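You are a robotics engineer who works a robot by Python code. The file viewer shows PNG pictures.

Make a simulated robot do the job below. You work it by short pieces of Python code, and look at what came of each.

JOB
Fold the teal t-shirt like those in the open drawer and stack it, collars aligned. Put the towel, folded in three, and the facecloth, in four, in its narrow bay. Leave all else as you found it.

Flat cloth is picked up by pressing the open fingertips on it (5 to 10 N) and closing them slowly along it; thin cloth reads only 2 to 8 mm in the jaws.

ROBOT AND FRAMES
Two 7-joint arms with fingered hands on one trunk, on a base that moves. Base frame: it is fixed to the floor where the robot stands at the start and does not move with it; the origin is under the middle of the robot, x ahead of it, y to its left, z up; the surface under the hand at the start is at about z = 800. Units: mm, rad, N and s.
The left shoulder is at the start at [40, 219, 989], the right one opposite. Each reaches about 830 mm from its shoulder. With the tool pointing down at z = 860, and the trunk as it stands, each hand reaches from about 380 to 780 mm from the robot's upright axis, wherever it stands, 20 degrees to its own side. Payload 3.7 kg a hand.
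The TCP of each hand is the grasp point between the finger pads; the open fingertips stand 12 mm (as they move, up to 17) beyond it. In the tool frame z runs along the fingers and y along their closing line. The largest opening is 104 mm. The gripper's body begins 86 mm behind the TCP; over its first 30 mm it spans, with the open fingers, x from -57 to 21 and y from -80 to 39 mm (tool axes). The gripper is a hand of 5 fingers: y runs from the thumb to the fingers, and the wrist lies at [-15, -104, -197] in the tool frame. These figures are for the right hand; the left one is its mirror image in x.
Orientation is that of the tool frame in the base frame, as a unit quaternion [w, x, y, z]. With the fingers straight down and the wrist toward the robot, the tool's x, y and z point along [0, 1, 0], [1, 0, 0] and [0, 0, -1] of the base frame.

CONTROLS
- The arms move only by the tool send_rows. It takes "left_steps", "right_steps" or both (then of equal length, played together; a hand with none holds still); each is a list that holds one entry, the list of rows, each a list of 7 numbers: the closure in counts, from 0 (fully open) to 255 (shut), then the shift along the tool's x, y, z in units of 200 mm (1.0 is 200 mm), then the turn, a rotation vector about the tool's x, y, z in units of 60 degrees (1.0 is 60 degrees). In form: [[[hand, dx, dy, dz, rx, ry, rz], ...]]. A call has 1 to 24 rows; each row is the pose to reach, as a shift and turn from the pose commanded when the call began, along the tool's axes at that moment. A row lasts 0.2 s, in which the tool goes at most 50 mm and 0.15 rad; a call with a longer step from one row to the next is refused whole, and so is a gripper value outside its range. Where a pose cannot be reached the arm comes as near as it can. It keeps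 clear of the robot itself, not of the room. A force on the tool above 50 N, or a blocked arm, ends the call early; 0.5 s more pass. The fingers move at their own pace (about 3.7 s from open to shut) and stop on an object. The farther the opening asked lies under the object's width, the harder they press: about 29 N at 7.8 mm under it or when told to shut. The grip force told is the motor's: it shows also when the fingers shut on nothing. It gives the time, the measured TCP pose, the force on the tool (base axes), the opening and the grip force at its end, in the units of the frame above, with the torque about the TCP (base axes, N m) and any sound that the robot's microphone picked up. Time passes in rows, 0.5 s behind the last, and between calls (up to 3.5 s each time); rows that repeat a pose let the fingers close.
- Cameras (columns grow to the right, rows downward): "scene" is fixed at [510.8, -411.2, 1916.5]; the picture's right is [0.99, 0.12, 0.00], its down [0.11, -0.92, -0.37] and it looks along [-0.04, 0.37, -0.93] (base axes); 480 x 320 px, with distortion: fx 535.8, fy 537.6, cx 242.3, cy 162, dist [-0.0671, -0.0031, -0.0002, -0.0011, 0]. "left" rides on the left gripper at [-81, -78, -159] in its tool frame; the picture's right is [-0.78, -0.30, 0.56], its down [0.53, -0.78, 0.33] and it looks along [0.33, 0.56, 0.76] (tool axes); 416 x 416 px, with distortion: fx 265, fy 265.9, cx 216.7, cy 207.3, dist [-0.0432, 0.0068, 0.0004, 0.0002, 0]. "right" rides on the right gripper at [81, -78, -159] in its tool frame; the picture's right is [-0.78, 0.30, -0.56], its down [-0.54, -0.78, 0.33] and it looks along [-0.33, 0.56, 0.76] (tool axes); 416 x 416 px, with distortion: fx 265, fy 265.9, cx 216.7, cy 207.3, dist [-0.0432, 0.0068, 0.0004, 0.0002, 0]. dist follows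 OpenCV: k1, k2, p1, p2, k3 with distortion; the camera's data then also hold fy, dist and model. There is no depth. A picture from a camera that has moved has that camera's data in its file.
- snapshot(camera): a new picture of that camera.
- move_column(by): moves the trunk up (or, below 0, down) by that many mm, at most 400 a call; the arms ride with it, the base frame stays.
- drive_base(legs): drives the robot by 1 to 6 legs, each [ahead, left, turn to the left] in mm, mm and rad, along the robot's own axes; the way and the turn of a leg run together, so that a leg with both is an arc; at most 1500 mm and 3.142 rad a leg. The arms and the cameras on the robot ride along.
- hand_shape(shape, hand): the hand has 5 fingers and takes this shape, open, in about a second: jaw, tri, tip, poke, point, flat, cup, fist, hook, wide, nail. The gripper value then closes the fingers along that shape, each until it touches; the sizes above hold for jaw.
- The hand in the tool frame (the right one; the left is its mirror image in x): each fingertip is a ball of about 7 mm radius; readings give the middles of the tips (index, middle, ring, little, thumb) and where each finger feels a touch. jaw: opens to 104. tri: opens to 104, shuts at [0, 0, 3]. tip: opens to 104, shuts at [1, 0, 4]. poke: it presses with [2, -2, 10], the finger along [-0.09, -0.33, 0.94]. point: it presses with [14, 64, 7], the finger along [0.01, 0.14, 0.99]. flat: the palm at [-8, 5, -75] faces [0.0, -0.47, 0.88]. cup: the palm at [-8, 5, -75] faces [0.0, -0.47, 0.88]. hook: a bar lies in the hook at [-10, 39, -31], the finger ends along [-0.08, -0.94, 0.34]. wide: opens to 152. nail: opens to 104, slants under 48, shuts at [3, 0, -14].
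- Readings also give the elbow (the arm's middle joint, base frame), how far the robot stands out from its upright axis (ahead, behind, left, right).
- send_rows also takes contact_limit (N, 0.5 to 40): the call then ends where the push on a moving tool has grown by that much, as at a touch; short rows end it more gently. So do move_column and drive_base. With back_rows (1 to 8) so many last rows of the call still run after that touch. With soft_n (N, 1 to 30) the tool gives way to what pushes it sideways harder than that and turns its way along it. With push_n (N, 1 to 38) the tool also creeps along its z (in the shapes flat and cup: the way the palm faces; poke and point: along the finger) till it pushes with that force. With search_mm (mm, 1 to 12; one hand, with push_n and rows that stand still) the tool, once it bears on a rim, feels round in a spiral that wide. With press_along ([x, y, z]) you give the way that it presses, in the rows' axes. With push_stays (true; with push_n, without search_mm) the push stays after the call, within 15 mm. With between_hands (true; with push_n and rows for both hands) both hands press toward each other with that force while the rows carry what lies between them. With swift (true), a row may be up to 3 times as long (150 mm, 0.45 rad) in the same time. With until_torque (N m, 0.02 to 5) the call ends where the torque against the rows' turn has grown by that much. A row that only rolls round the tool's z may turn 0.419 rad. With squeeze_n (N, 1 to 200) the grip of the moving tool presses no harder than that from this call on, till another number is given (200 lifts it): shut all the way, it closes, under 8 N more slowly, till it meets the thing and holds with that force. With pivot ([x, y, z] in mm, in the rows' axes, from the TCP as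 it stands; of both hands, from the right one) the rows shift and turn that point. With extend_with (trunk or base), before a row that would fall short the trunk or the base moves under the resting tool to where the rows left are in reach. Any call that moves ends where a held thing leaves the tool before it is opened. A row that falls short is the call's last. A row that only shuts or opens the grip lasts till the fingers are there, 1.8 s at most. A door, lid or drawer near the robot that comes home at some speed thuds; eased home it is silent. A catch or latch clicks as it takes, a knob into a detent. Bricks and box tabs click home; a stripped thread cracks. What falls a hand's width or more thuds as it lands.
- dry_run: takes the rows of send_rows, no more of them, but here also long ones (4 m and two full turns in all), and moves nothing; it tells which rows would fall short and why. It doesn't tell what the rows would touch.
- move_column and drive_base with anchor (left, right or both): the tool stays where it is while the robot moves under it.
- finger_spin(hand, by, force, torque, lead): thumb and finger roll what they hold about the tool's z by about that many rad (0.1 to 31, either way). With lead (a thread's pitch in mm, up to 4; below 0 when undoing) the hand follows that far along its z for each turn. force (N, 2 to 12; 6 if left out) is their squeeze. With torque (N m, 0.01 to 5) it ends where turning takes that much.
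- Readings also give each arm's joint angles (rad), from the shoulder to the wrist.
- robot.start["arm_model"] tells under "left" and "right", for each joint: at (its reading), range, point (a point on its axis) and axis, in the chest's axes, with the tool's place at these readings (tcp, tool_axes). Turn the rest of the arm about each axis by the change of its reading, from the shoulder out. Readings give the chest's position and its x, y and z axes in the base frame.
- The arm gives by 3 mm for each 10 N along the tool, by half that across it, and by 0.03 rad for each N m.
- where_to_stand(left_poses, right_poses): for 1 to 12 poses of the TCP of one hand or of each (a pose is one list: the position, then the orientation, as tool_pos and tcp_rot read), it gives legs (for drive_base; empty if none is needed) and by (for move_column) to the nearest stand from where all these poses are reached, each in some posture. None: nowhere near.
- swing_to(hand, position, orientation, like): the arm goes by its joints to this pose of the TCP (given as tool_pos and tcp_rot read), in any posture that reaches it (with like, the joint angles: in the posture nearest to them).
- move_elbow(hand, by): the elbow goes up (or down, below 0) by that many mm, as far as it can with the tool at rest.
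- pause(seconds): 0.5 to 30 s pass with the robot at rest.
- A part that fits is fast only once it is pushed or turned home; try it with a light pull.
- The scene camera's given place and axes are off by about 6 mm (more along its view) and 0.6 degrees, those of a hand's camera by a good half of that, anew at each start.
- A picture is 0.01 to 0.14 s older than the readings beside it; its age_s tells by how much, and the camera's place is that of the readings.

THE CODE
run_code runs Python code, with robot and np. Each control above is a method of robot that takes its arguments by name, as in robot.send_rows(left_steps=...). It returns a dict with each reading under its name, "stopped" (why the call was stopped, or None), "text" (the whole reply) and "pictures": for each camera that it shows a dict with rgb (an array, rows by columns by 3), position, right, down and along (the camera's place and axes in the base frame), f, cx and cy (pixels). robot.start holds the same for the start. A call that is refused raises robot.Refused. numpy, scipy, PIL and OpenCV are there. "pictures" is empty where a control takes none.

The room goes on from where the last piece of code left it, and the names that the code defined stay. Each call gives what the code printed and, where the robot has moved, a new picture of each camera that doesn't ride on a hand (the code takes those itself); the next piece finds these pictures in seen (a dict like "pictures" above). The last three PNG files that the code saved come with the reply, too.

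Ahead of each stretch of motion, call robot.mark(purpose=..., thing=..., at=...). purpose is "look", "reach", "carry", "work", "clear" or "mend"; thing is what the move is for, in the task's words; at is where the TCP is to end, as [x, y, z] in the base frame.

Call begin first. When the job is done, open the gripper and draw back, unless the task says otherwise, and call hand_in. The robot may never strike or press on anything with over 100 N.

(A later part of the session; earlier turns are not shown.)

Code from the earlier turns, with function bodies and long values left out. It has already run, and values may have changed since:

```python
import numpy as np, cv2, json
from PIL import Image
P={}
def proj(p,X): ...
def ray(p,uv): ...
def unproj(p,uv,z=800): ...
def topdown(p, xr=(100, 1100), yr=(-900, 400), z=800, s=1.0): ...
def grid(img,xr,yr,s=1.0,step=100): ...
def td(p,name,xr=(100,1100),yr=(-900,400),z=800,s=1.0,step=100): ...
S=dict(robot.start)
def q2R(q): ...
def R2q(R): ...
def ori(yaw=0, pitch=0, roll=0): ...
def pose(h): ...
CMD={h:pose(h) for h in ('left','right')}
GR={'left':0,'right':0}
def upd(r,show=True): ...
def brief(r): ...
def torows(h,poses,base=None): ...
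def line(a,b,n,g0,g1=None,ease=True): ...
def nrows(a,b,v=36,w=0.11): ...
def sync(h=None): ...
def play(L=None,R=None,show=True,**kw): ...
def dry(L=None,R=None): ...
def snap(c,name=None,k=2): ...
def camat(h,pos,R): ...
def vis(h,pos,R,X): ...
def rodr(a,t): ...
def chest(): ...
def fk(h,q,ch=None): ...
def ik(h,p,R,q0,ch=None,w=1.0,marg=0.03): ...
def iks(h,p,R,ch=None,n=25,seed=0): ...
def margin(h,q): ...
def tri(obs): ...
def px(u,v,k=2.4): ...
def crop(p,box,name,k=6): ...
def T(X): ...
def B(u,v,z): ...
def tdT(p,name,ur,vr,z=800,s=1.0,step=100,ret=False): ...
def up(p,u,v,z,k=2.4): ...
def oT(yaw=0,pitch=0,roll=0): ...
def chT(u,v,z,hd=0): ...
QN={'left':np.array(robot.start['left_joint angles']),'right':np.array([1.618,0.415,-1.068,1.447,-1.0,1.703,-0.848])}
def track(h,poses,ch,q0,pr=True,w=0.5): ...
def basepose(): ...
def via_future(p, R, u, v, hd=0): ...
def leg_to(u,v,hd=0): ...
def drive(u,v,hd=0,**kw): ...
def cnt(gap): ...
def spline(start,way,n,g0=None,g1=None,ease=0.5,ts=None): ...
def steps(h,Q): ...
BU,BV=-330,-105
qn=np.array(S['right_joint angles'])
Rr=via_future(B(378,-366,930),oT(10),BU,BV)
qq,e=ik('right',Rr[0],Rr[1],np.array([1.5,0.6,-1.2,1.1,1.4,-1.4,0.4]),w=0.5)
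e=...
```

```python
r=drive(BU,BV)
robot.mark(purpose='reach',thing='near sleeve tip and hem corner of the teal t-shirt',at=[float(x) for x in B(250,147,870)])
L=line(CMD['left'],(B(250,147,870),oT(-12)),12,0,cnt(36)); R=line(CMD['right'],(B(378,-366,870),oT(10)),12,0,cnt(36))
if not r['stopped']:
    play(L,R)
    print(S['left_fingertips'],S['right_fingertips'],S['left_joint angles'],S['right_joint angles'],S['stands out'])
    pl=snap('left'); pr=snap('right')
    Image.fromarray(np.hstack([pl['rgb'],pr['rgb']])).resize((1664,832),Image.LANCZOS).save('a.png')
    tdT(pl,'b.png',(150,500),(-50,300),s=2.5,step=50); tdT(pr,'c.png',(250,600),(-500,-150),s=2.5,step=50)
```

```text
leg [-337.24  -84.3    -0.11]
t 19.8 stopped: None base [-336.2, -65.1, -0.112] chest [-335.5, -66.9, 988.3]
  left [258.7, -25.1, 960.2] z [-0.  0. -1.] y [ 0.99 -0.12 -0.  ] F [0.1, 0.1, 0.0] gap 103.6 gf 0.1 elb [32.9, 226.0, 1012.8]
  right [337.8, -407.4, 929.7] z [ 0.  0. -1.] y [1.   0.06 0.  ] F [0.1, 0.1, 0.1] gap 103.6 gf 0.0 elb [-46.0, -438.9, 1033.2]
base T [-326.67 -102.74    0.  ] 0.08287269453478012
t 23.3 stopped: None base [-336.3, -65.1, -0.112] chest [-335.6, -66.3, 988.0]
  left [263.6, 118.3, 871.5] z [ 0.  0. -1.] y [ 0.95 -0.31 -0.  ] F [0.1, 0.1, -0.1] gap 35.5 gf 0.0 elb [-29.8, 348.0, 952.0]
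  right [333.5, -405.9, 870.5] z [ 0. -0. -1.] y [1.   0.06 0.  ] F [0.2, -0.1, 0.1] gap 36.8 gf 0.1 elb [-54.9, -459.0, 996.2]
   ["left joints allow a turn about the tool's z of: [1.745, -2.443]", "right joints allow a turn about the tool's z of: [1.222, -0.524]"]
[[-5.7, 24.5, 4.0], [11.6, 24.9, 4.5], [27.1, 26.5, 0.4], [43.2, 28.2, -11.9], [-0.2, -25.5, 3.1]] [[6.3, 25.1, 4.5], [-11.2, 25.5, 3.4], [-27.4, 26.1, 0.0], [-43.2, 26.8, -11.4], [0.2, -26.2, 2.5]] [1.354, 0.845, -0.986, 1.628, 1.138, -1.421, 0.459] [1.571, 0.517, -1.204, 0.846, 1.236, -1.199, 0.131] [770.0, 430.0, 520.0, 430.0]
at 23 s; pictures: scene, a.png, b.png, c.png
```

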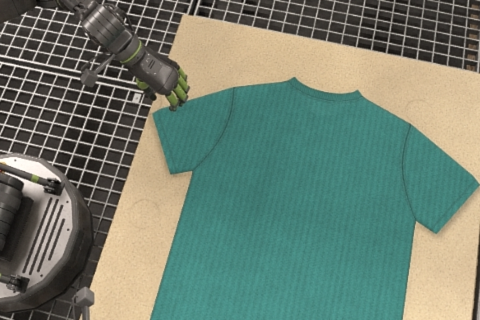

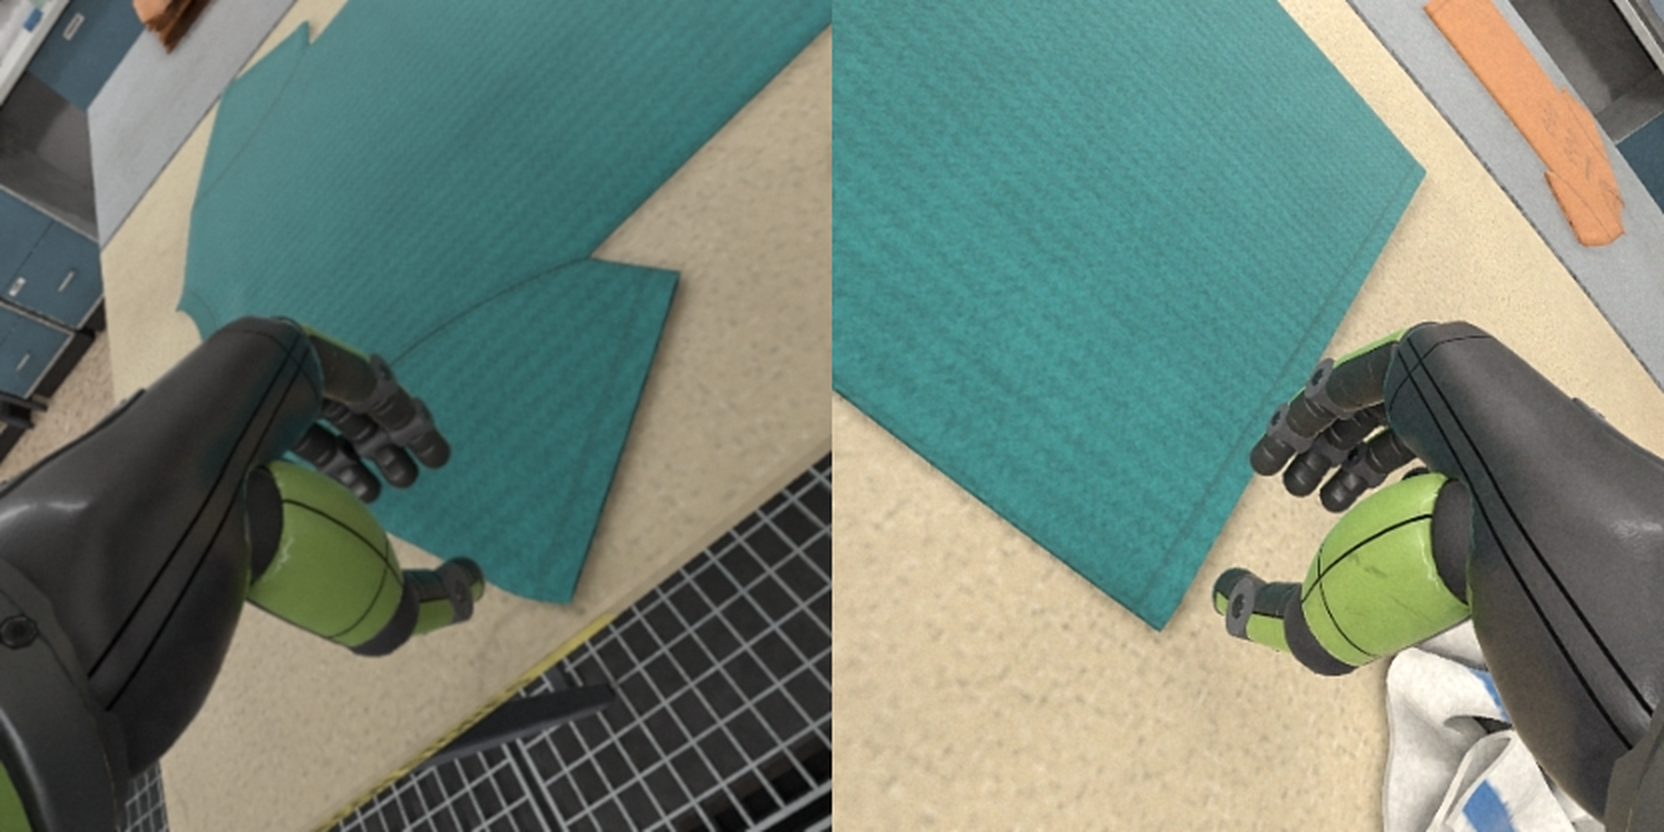

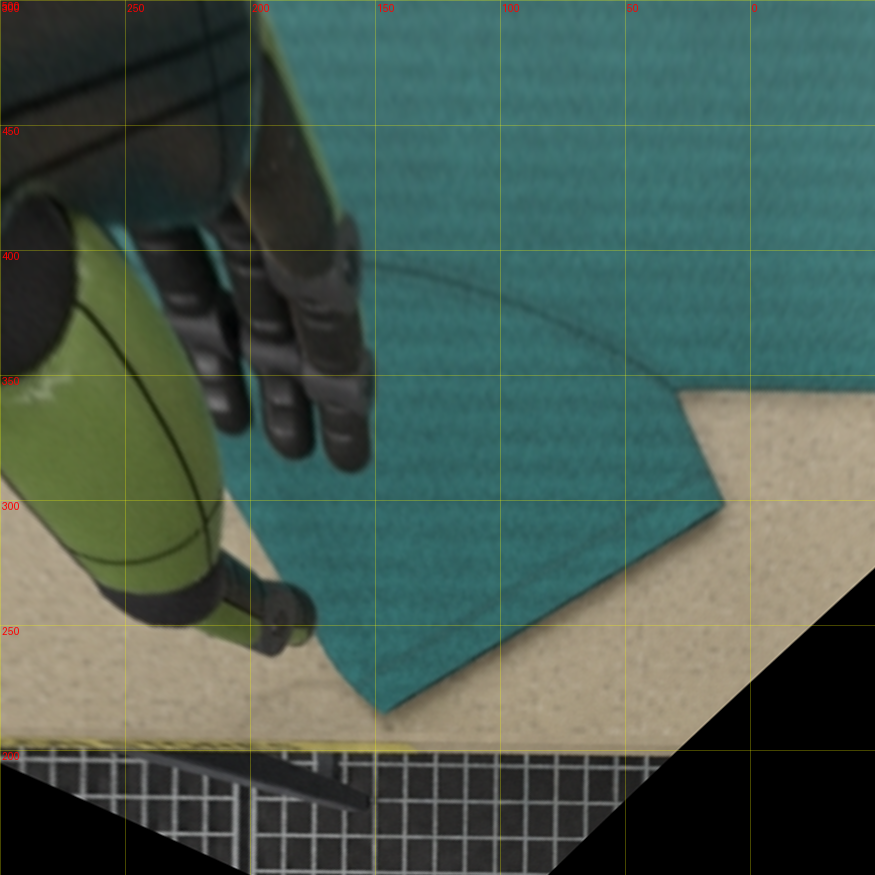

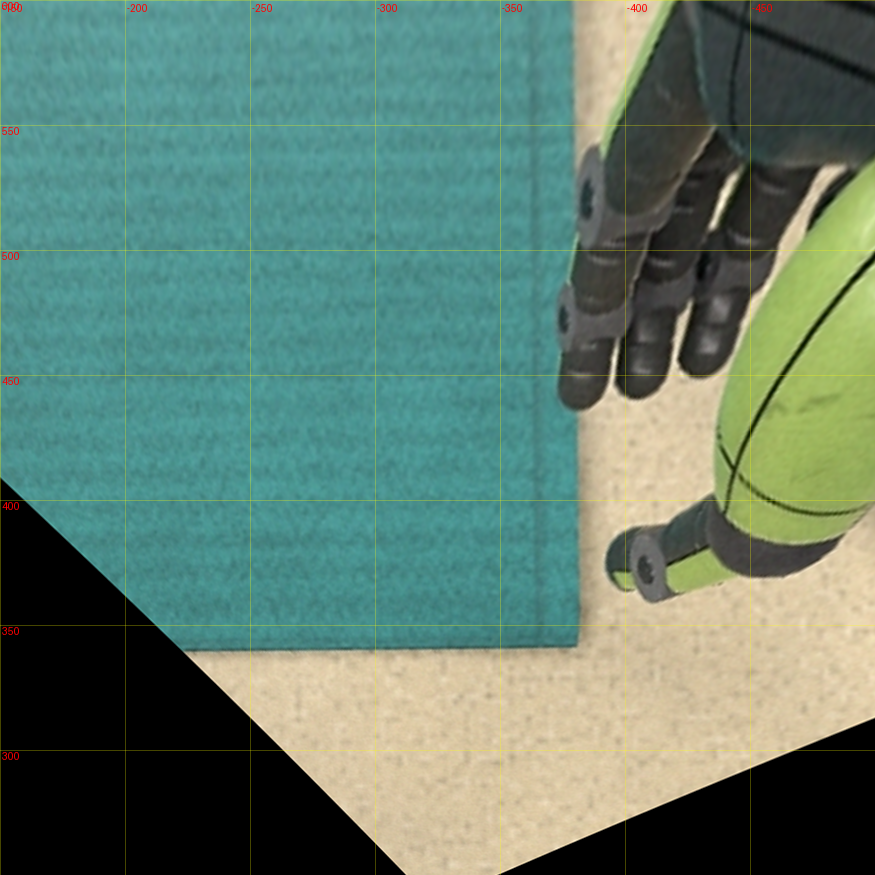

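```python
def both(name='a.png',k=2):
    pl=snap('left'); pr=snap('right')
    Image.fromarray(np.hstack([pl['rgb'],pr['rgb']])).resize((int(832*k),int(416*k)),Image.LANCZOS).save(name); return pl,pr
def hold(h,n,g=None):
    return [(CMD[h][0],CMD[h][1],GR[h] if g is None else g)]*n
def still(gs): return [[[float(g),0,0,0,0,0,0] for g in gs]]
def st():
    for h in ('left','right'):
        print(h,'T',T(S[h+'_tool_pos']),'F',S[h+'_wrist_force'],'gap',S[h+'_finger_gap'],'gf',S[h+'_finger_force'])
g=cnt(36)
L=line(CMD['left'],(B(248,140,820),oT(-12)),5,g); R=line(CMD['right'],(B(372,-361,820),oT(10)),5,g)
r=play(L,R)
if not r['stopped']:
    r=upd(robot.send_rows(left_steps=still([g]*6),right_steps=still([g]*6),push_n=7)); sync(); st()
both()
```

```text
t 24.8 stopped: None base [-336.2, -65.1, -0.112] chest [-335.6, -66.3, 988.1]
  left [262.8, 111.0, 819.8] z [-0.  0. -1.] y [ 0.95 -0.32 -0.  ] F [-0.1, 0.2, 0.1] gap 35.5 gf 0.1 elb [-37.1, 350.1, 928.0]
  right [328.8, -401.0, 819.6] z [-0.    0.01 -1.  ] y [ 1.    0.06 -0.  ] F [0.4, -0.1, 0.2] gap 36.8 gf 0.0 elb [-61.9, -469.1, 967.2]
   ["left joints allow a turn about the tool's z of: [1.745, -2.443]", "right joints allow a turn about the tool's z of: [1.222, -0.524]"]
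t 26.5 stopped: None base [-336.2, -65.1, -0.112] chest [-337.6, -66.1, 988.2]
  left [262.5, 110.2, 812.2] z [ 0.01 -0.   -1.  ] y [ 0.95 -0.32  0.01] F [0.1, -0.1, 7.4] gap 36.6 gf 0.2 elb [-38.0, 350.0, 924.1]
  right [329.7, -400.2, 812.2] z [ 0.01  0.01 -1.  ] y [1.   0.06 0.01] F [0.4, -0.2, 7.4] gap 36.4 gf 0.0 elb [-62.2, -467.9, 961.9]
   ["left joints allow a turn about the tool's z of: [1.745, -2.618]", "right joints allow a turn about the tool's z of: [1.222, -0.524]", 'left_mean force: [0.24, 0.1, 3.66]', 'right_mean force: [0.4, -0.16, 3.7]']
left T [248.34 139.21 812.2 ] F [0.1, -0.1, 7.4] gap 36.6 gf 0.2
right T [ 372.88 -360.3   812.2 ] F [0.4, -0.2, 7.4] gap 36.4 gf 0.0
at 27 s; pictures: scene, a.png
```

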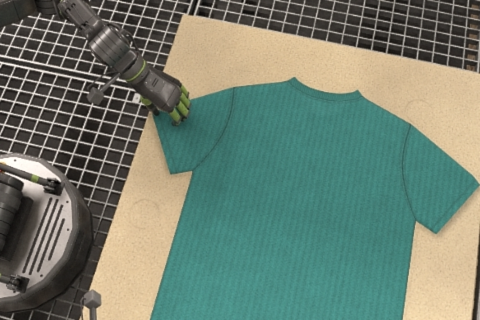

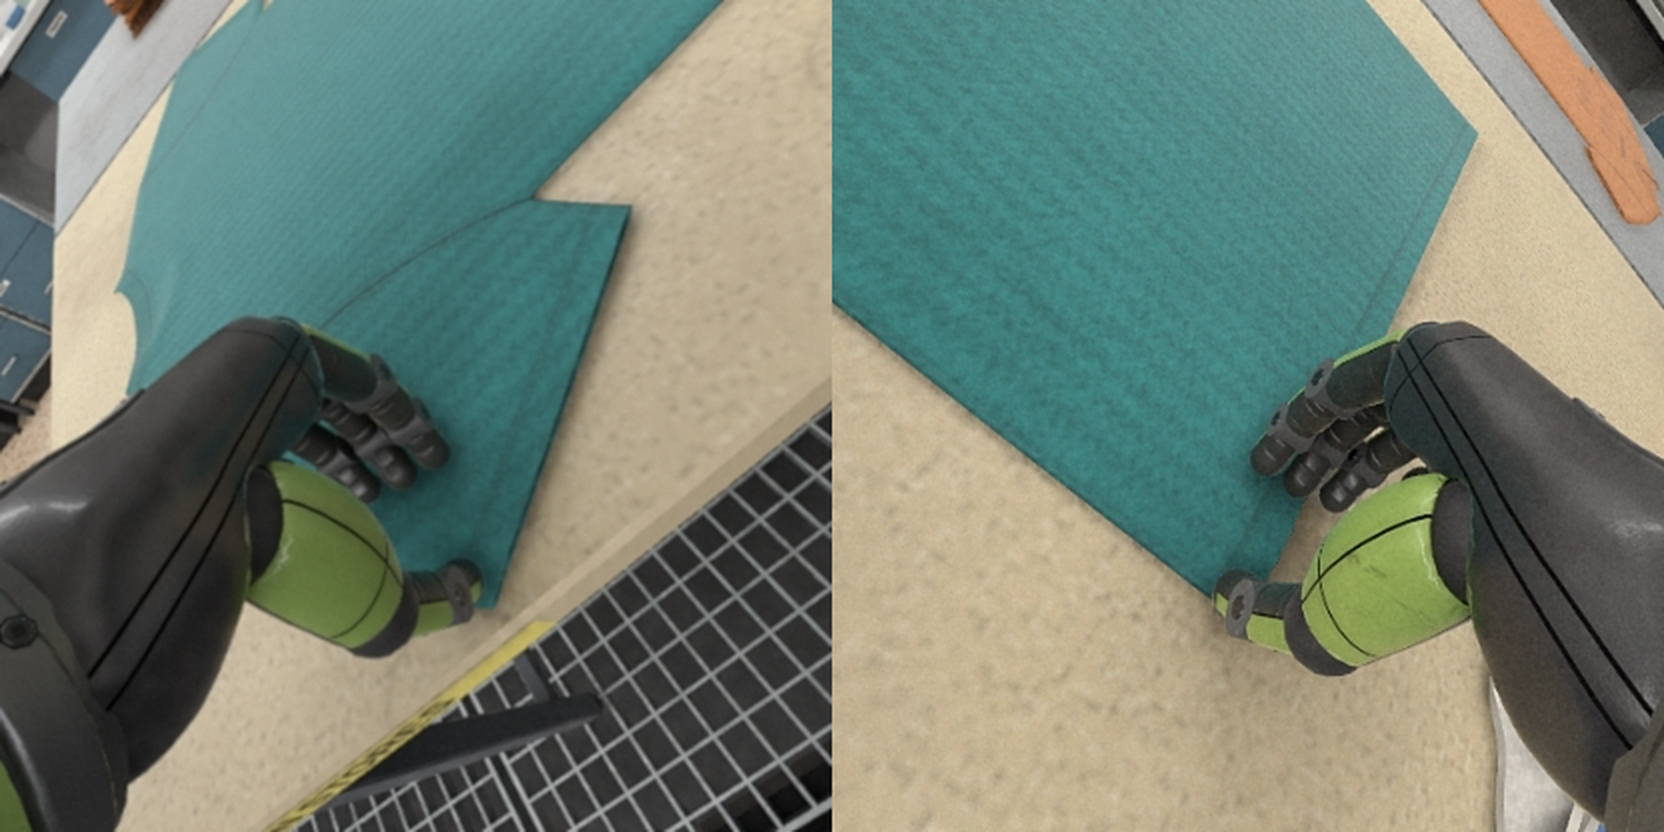

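```python
gs=list(np.linspace(g,255,8)[1:])+[255]*3
r=upd(robot.send_rows(left_steps=still(gs),right_steps=still(gs),push_n=7)); sync(); GR.update(left=255,right=255); st()
print(S['left_fingertips'],S['right_fingertips'])
both()
```

```text
t 29.4 stopped: None base [-336.3, -65.1, -0.112] chest [-337.8, -65.9, 988.2]
  left [262.7, 110.6, 812.6] z [ 0.01 -0.   -1.  ] y [ 0.95 -0.32  0.01] F [1.2, 1.0, 8.6] gap 0.8 gf 28.3 elb [-39.1, 350.9, 924.0]
  right [329.5, -399.8, 812.0] z [ 0.01  0.01 -1.  ] y [1.   0.06 0.01] F [0.1, -0.1, 8.0] gap 4.2 gf 28.8 elb [-62.2, -467.9, 961.9]
   ["left joints allow a turn about the tool's z of: [1.745, -2.618]", "right joints allow a turn about the tool's z of: [1.222, -0.524]", 'left_mean force: [0.93, -0.24, 6.99]', 'right_mean force: [0.96, 0.0, 6.91]']
left T [248.49 139.63 812.6 ] F [1.2, 1.0, 8.6] gap 0.8 gf 28.3
right T [ 372.64 -359.93  812.  ] F [0.1, -0.1, 8.0] gap 4.2 gf 28.8
[[-8.3, 10.6, 5.3], [11.1, 7.4, 4.7], [27.5, 3.1, 0.2], [42.3, 4.9, -12.7], [1.0, 3.1, -2.2]] [[12.1, 5.3, 2.4], [-11.1, 10.9, 3.9], [-27.5, 5.3, -0.2], [-43.4, 6.7, -11.6], [-1.2, 0.2, -0.7]]
at 30 s; pictures: scene, a.png
```

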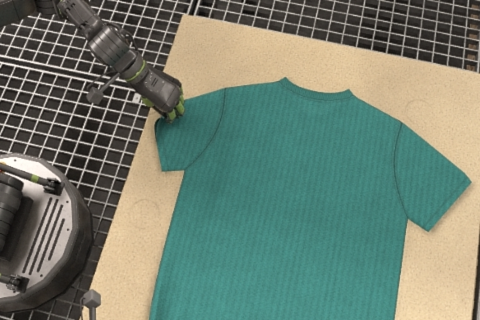

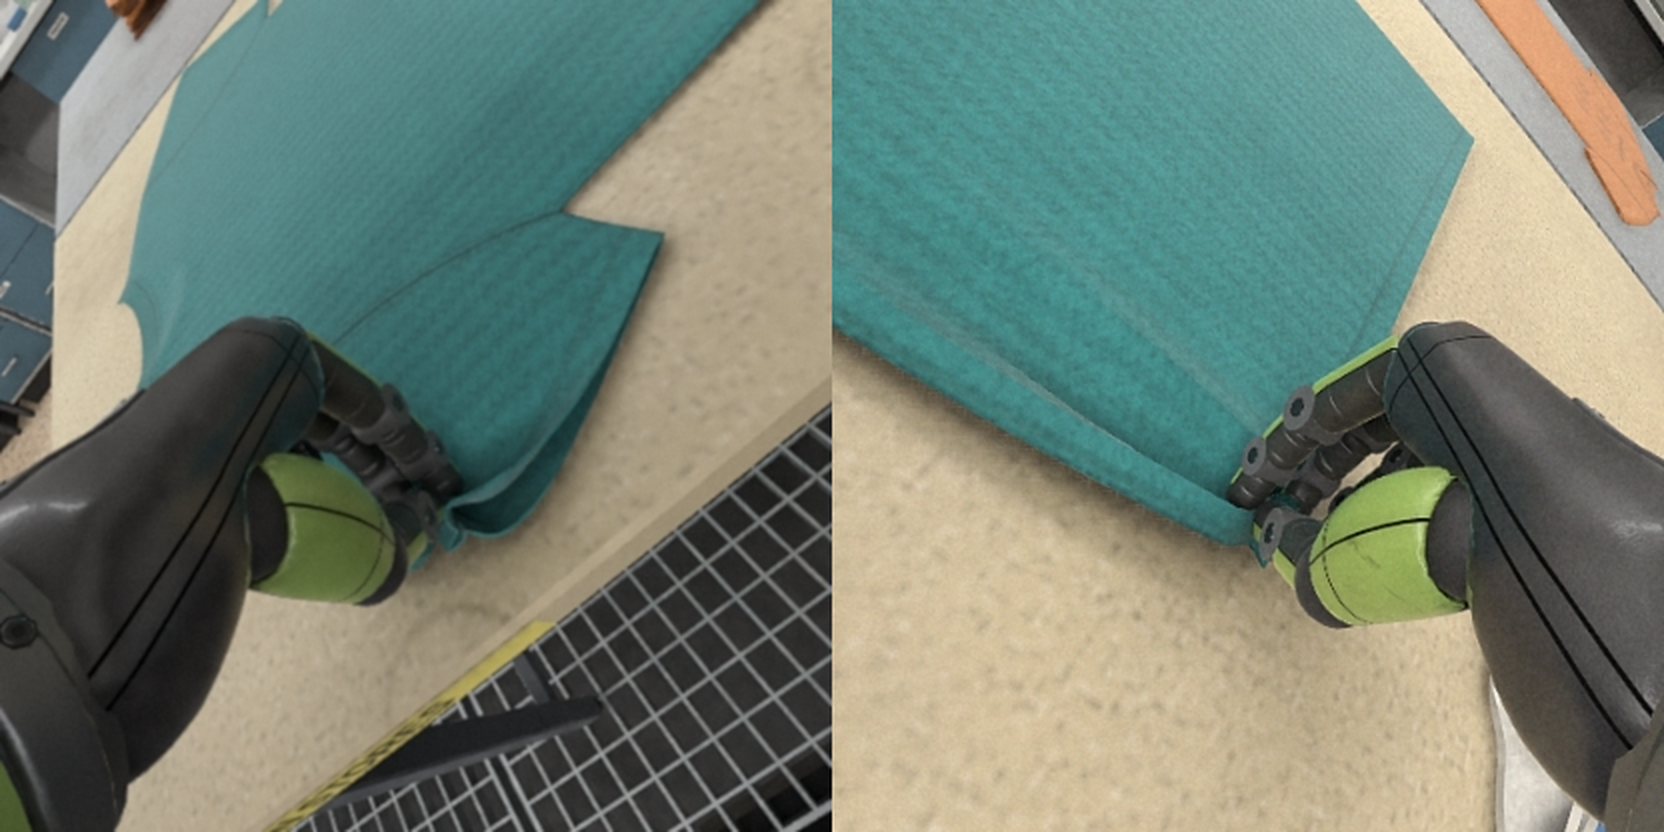

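```python
robot.mark(purpose='work',thing='teal t-shirt: draw it nearer and fold the near side in',at=[float(x) for x in B(86,140,845)])
L=spline(CMD['left'],[(B(235,140,832),oT(-12)),(B(86,140,845),oT(-10))],14,255)
R=spline(CMD['right'],[(B(360,-361,828),oT(10)),(B(212,-362,835),oT(10))],14,255)
r=play(L,R); st()
both(); sc=snap('scene'); tdT(sc,'b.png',(0,1000),(-400,500),s=1.1,step=50)
```

```text
t 33.9 stopped: None base [-336.3, -65.1, -0.112] chest [-337.1, -66.3, 988.5]
  left [101.0, 128.9, 840.5] z [-0.01 -0.   -1.  ] y [ 0.96 -0.29 -0.01] F [0.5, -0.3, -0.2] gap 0.4 gf 28.6 elb [-121.0, 422.3, 947.9]
  right [169.8, -385.7, 831.1] z [-0.01  0.   -1.  ] y [ 1.    0.06 -0.01] F [0.4, 0.5, 0.1] gap 1.3 gf 29.5 elb [-168.9, -565.1, 960.2]
   ["left joints allow a turn about the tool's z of: [3.665, -2.094]", "right joints allow a turn about the tool's z of: [2.793, -2.094]"]
left T [ 85.76 139.5  840.5 ] F [0.5, -0.3, -0.2] gap 0.4 gf 28.6
right T [ 212.37 -364.    831.1 ] F [0.4, 0.5, 0.1] gap 1.3 gf 29.5
at 34 s; pictures: scene, a.png, b.png
```

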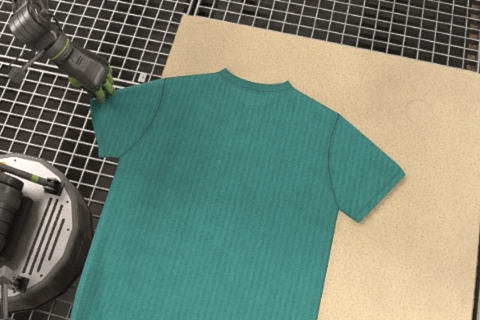

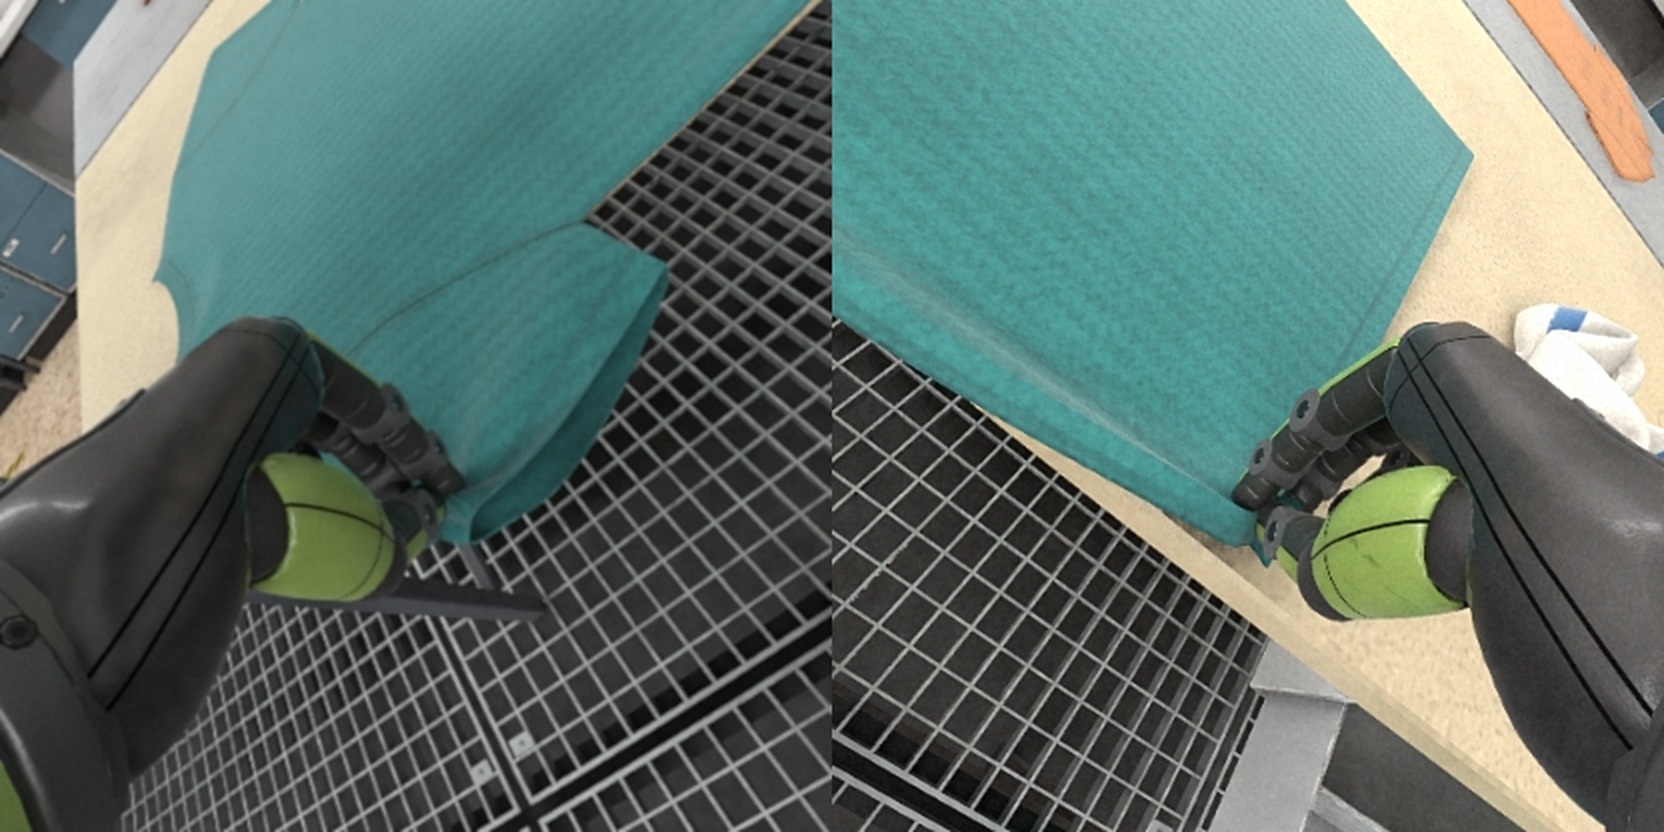

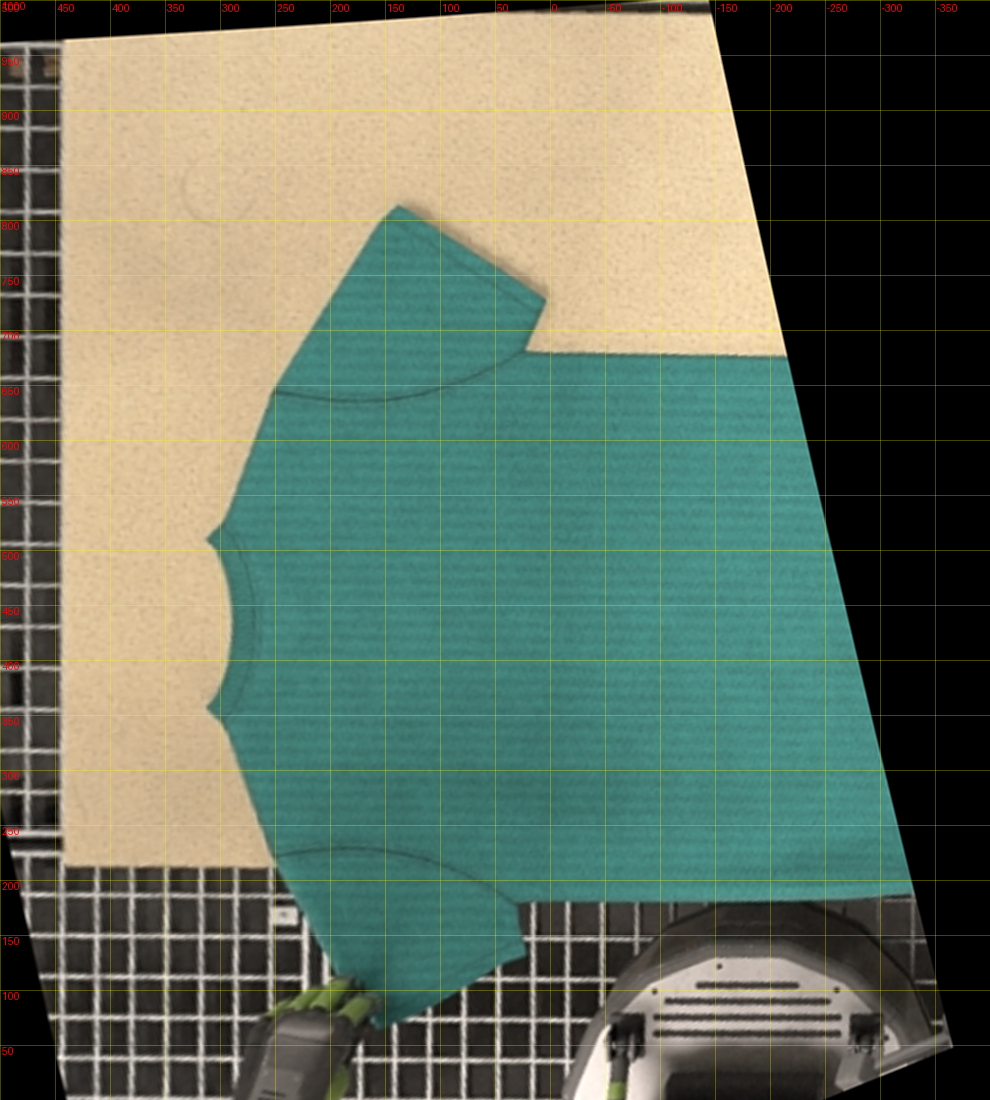

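```python
pr=P['right']; pl=P['left']
print('far hem corner',up(pr,1473-832,155,802,2),'far side',up(pr,1350-832,1,802,2), 'collar tip (left cam)',up(pl,153,280,802,2))
def arcpath(h,f,r,v,a0,a1,n,z0,k,yaw0,yaw1,p0,p1,sgn=1,g=255,ease=0.4):
    out=[]
    for i in range(1,n+1):
        t=i/n; t=(1-ease)*t+ease*(0.5-0.5*np.cos(np.pi*t)); a=np.radians(a0+(a1-a0)*t)
        out.append((B(f-sgn*r*np.cos(a),v,z0+k*r*np.sin(a)),oT(yaw0+(yaw1-yaw0)*t,p0+(p1-p0)*t),g))
    return out
L=arcpath('left',293,207,140,9,90,12,812,0.85,-10,0,0,-5); R=arcpath('right',286,76,-364,15,90,12,812,0.85,10,3,0,-10)
print(steps('left',L),steps('right',R)); dry(L,R)
for u0 in (-150,-120):
    track('left',[L[-1],(B(489,140,828),oT(8,-25))],chT(u0,-103,988),np.array(S['left_joint angles']))
    track('right',[R[-1],(B(352,-364,828),oT(-3,-30))],chT(u0,-103,988),np.array(S['right_joint angles']))
```

```text
far hem corner [ 661.36 -389.06  802.  ] far side [ 667.24 -216.74  802.  ] collar tip (left cam) [510.87 300.01 802.  ]
(np.float64(28.3), 0.02) (np.float64(9.7), 0.022)
every row is in reach
left fingertips at the last pose, as now bent (base frame): [[316.0, 100.0, 982.0], [317.0, 118.0, 984.0], [312.0, 134.0, 988.0], [317.0, 149.0, 1000.0], [311.0, 108.0, 990.0]]
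right fingertips at the last pose, as now bent (base frame): [[250.0, -387.0, 871.0], [253.0, -406.0, 870.0], [244.0, -420.0, 876.0], [247.0, -436.0, 888.0], [244.0, -397.0, 877.0]]
l [293.   140.   987.95] err 0.0 [ 1.61  0.9  -0.87  1.93  1.36 -1.93  0.88] m 0.08 elb [  97.71  355.78 1009.04]
l [489. 140. 828.] err 0.0 [ 1.55  0.34 -1.14  0.64  1.13 -1.61  0.38] m 0.4 elb [193.63 206.78 990.19]
r [ 286.  -364.   876.6] err 0.0 [ 1.5   1.11 -1.13  2.06  1.36 -1.61  0.84] m 0.39 elb [  46.2  -597.02  986.5 ]
r [ 352. -364.  828.] err 0.0 [ 1.48  0.8  -1.24  1.48  1.4  -1.74  0.69] m 0.26 elb [ 122.66 -535.66  975.86]
l [293.   140.   987.95] err 0.0 [ 1.61  0.94 -0.85  2.03  1.42 -1.96  0.95] m 0.05 elb [ 116.03  365.45 1009.96]
l [489. 140. 828.] err 0.0 [ 1.5   0.48 -1.14  0.94  1.17 -1.67  0.53] m 0.34 elb [208.23 247.7  975.74]
r [ 286.  -364.   876.6] err 0.0 [ 1.5   1.17 -1.11  2.17  1.39 -1.62  0.89] m 0.35 elb [  57.94 -606.68  988.17]
r [ 352. -364.  828.] err 0.0 [ 1.47  0.88 -1.23  1.62  1.43 -1.75  0.76] m 0.26 elb [ 135.45 -552.95  974.6 ]
at 34 s; pictures: scene
```

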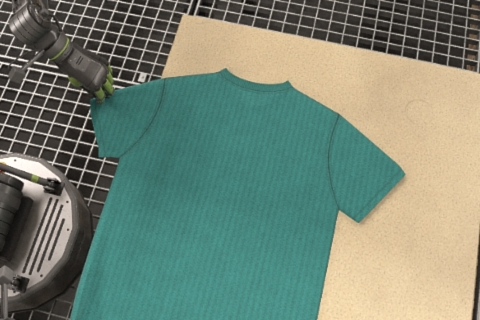

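```python
L=arcpath('left',293,207,140,9,90,12,812,0.84,-10,0,0,-3); R=arcpath('right',284,74,-364,15,90,12,812,0.85,10,3,0,-10)
robot.mark(purpose='work',thing='teal t-shirt: fold the near side and sleeve in',at=[float(x) for x in B(489,140,828)])
r=play(L,R); st()
if not r['stopped']:
    drive(-145,-103,anchor='both'); st()
both(); sc=snap('scene'); tdT(sc,'b.png',(0,1000),(-400,500),s=1.1,step=50)
```

```text
t 37.1 stopped: None base [-336.3, -65.1, -0.112] chest [-335.6, -66.7, 988.2]
  left [306.6, 106.2, 986.3] z [-0.05  0.01 -1.  ] y [ 0.99 -0.11 -0.05] F [-0.2, 0.0, -0.2] gap 0.4 gf 29.0 elb [16.0, 273.0, 1023.0]
  right [240.9, -393.0, 875.1] z [-0.17  0.   -0.99] y [ 0.98 -0.05 -0.17] F [0.5, 0.4, 0.0] gap 1.5 gf 29.3 elb [-90.0, -504.9, 991.0]
   ["left joints allow a turn about the tool's z of: [1.047, -1.396]", "right joints allow a turn about the tool's z of: [1.745, -1.047]"]
left T [292.61 140.23 986.3 ] F [-0.2, 0.0, -0.2] gap 0.4 gf 29.0
right T [ 283.84 -363.2   875.1 ] F [0.5, 0.4, 0.0] gap 1.5 gf 29.3
leg [181.77  -0.38  -0.  ]
t 41.3 stopped: None base [-160.4, -81.6, -0.11] chest [-157.4, -86.2, 988.4]
  left [305.6, 108.3, 986.3] z [-0.05  0.01 -1.  ] y [ 0.99 -0.11 -0.05] F [0.1, -0.1, -0.2] gap 0.4 gf 28.6 elb [135.2, 346.0, 1002.0]
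  right [240.2, -391.4, 874.8] z [-0.17  0.   -0.98] y [ 0.98 -0.05 -0.17] F [0.5, 0.3, 0.1] gap 1.5 gf 29.5 elb [-20.1, -601.0, 986.8]
base T [-150.13  -99.23    0.  ] 0.19746425356094488
left T [291.38 142.2  986.3 ] F [0.1, -0.1, -0.2] gap 0.4 gf 28.6
right T [ 282.96 -361.69  874.8 ] F [0.5, 0.3, 0.1] gap 1.5 gf 29.5
at 42 s; pictures: scene, a.png, b.png
```

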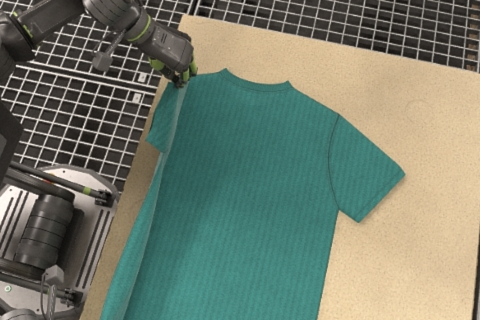

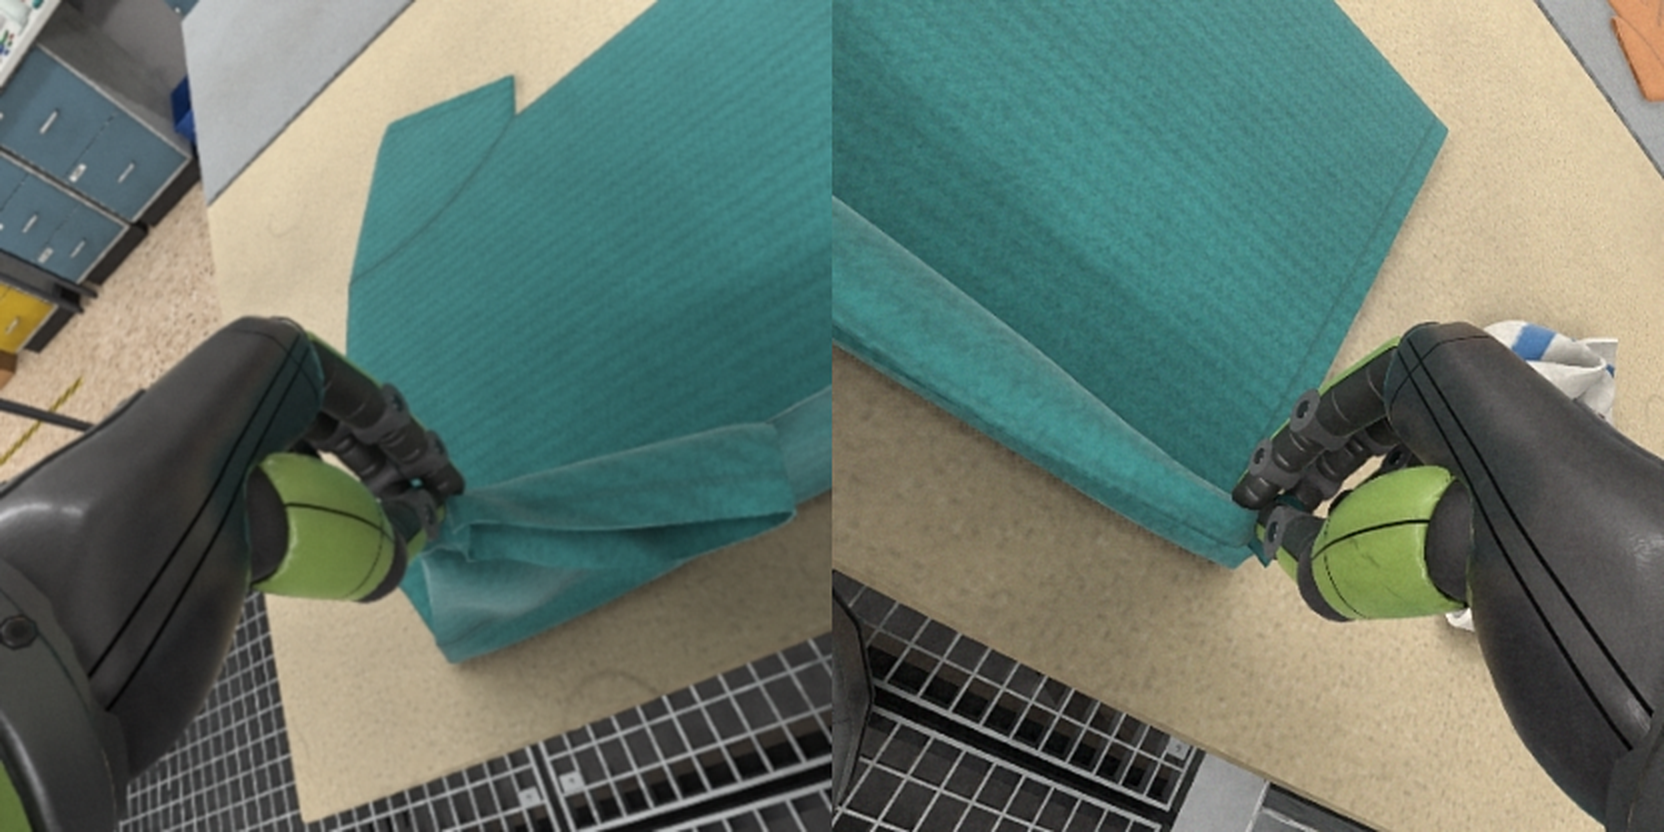

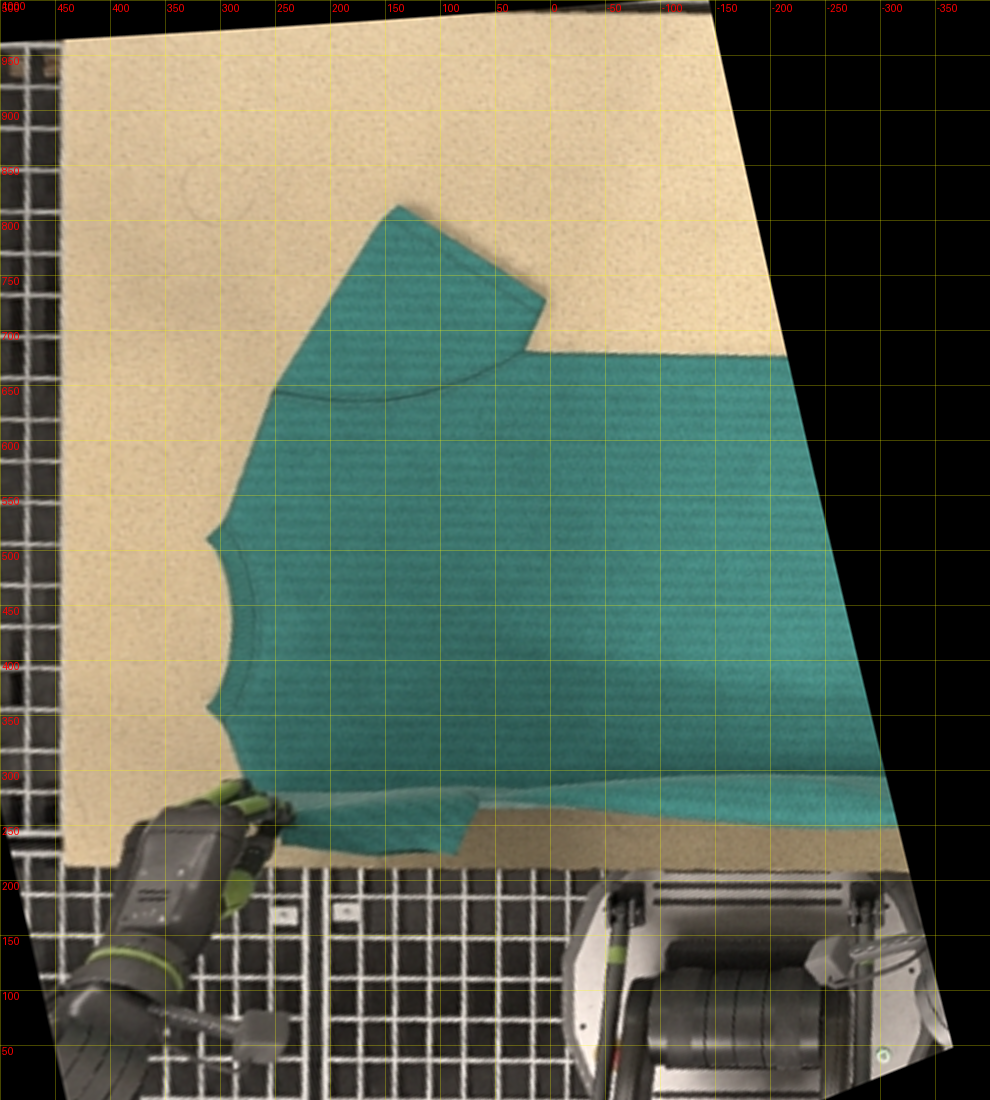

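```python
L=arcpath('left',292,200,141,90,172,12,812,0.87,0,8,-3,-25); R=arcpath('right',283,72,-363,90,160,12,812,0.87,3,-3,-10,-30)
print(steps('left',L),steps('right',R))
r=play(L,R); st()
both(); sc=snap('scene'); tdT(sc,'b.png',(150,900),(-400,450),s=1.3,step=50); tdT(P['right'],'c.png',(200,700),(-500,0),z=805,s=2,step=50)
```

```text
(np.float64(27.8), 0.042) (np.float64(8.6), 0.037)
t 45.6 stopped: None base [-160.7, -81.6, -0.11] chest [-156.6, -86.6, 988.2]
  left [504.2, 85.9, 836.3] z [-0.42 -0.01 -0.91] y [ 0.91  0.02 -0.42] F [-0.1, -0.2, 0.3] gap 0.4 gf 28.8 elb [216.0, 190.0, 1000.1]
  right [307.3, -400.2, 833.9] z [-0.49  0.08 -0.87] y [ 0.86 -0.14 -0.5 ] F [0.4, 0.1, 0.1] gap 1.5 gf 28.8 elb [61.1, -551.1, 977.9]
   ["left joints allow a turn about the tool's z of: [0.524, -0.698]", "right joints allow a turn about the tool's z of: [1.745, -1.571]"]
left T [491.23 142.42 836.3 ] F [-0.1, -0.2, 0.3] gap 0.4 gf 28.8
right T [ 350.63 -362.84  833.9 ] F [0.4, 0.1, 0.1] gap 1.5 gf 28.8
at 46 s; pictures: scene, a.png, b.png, c.png
```

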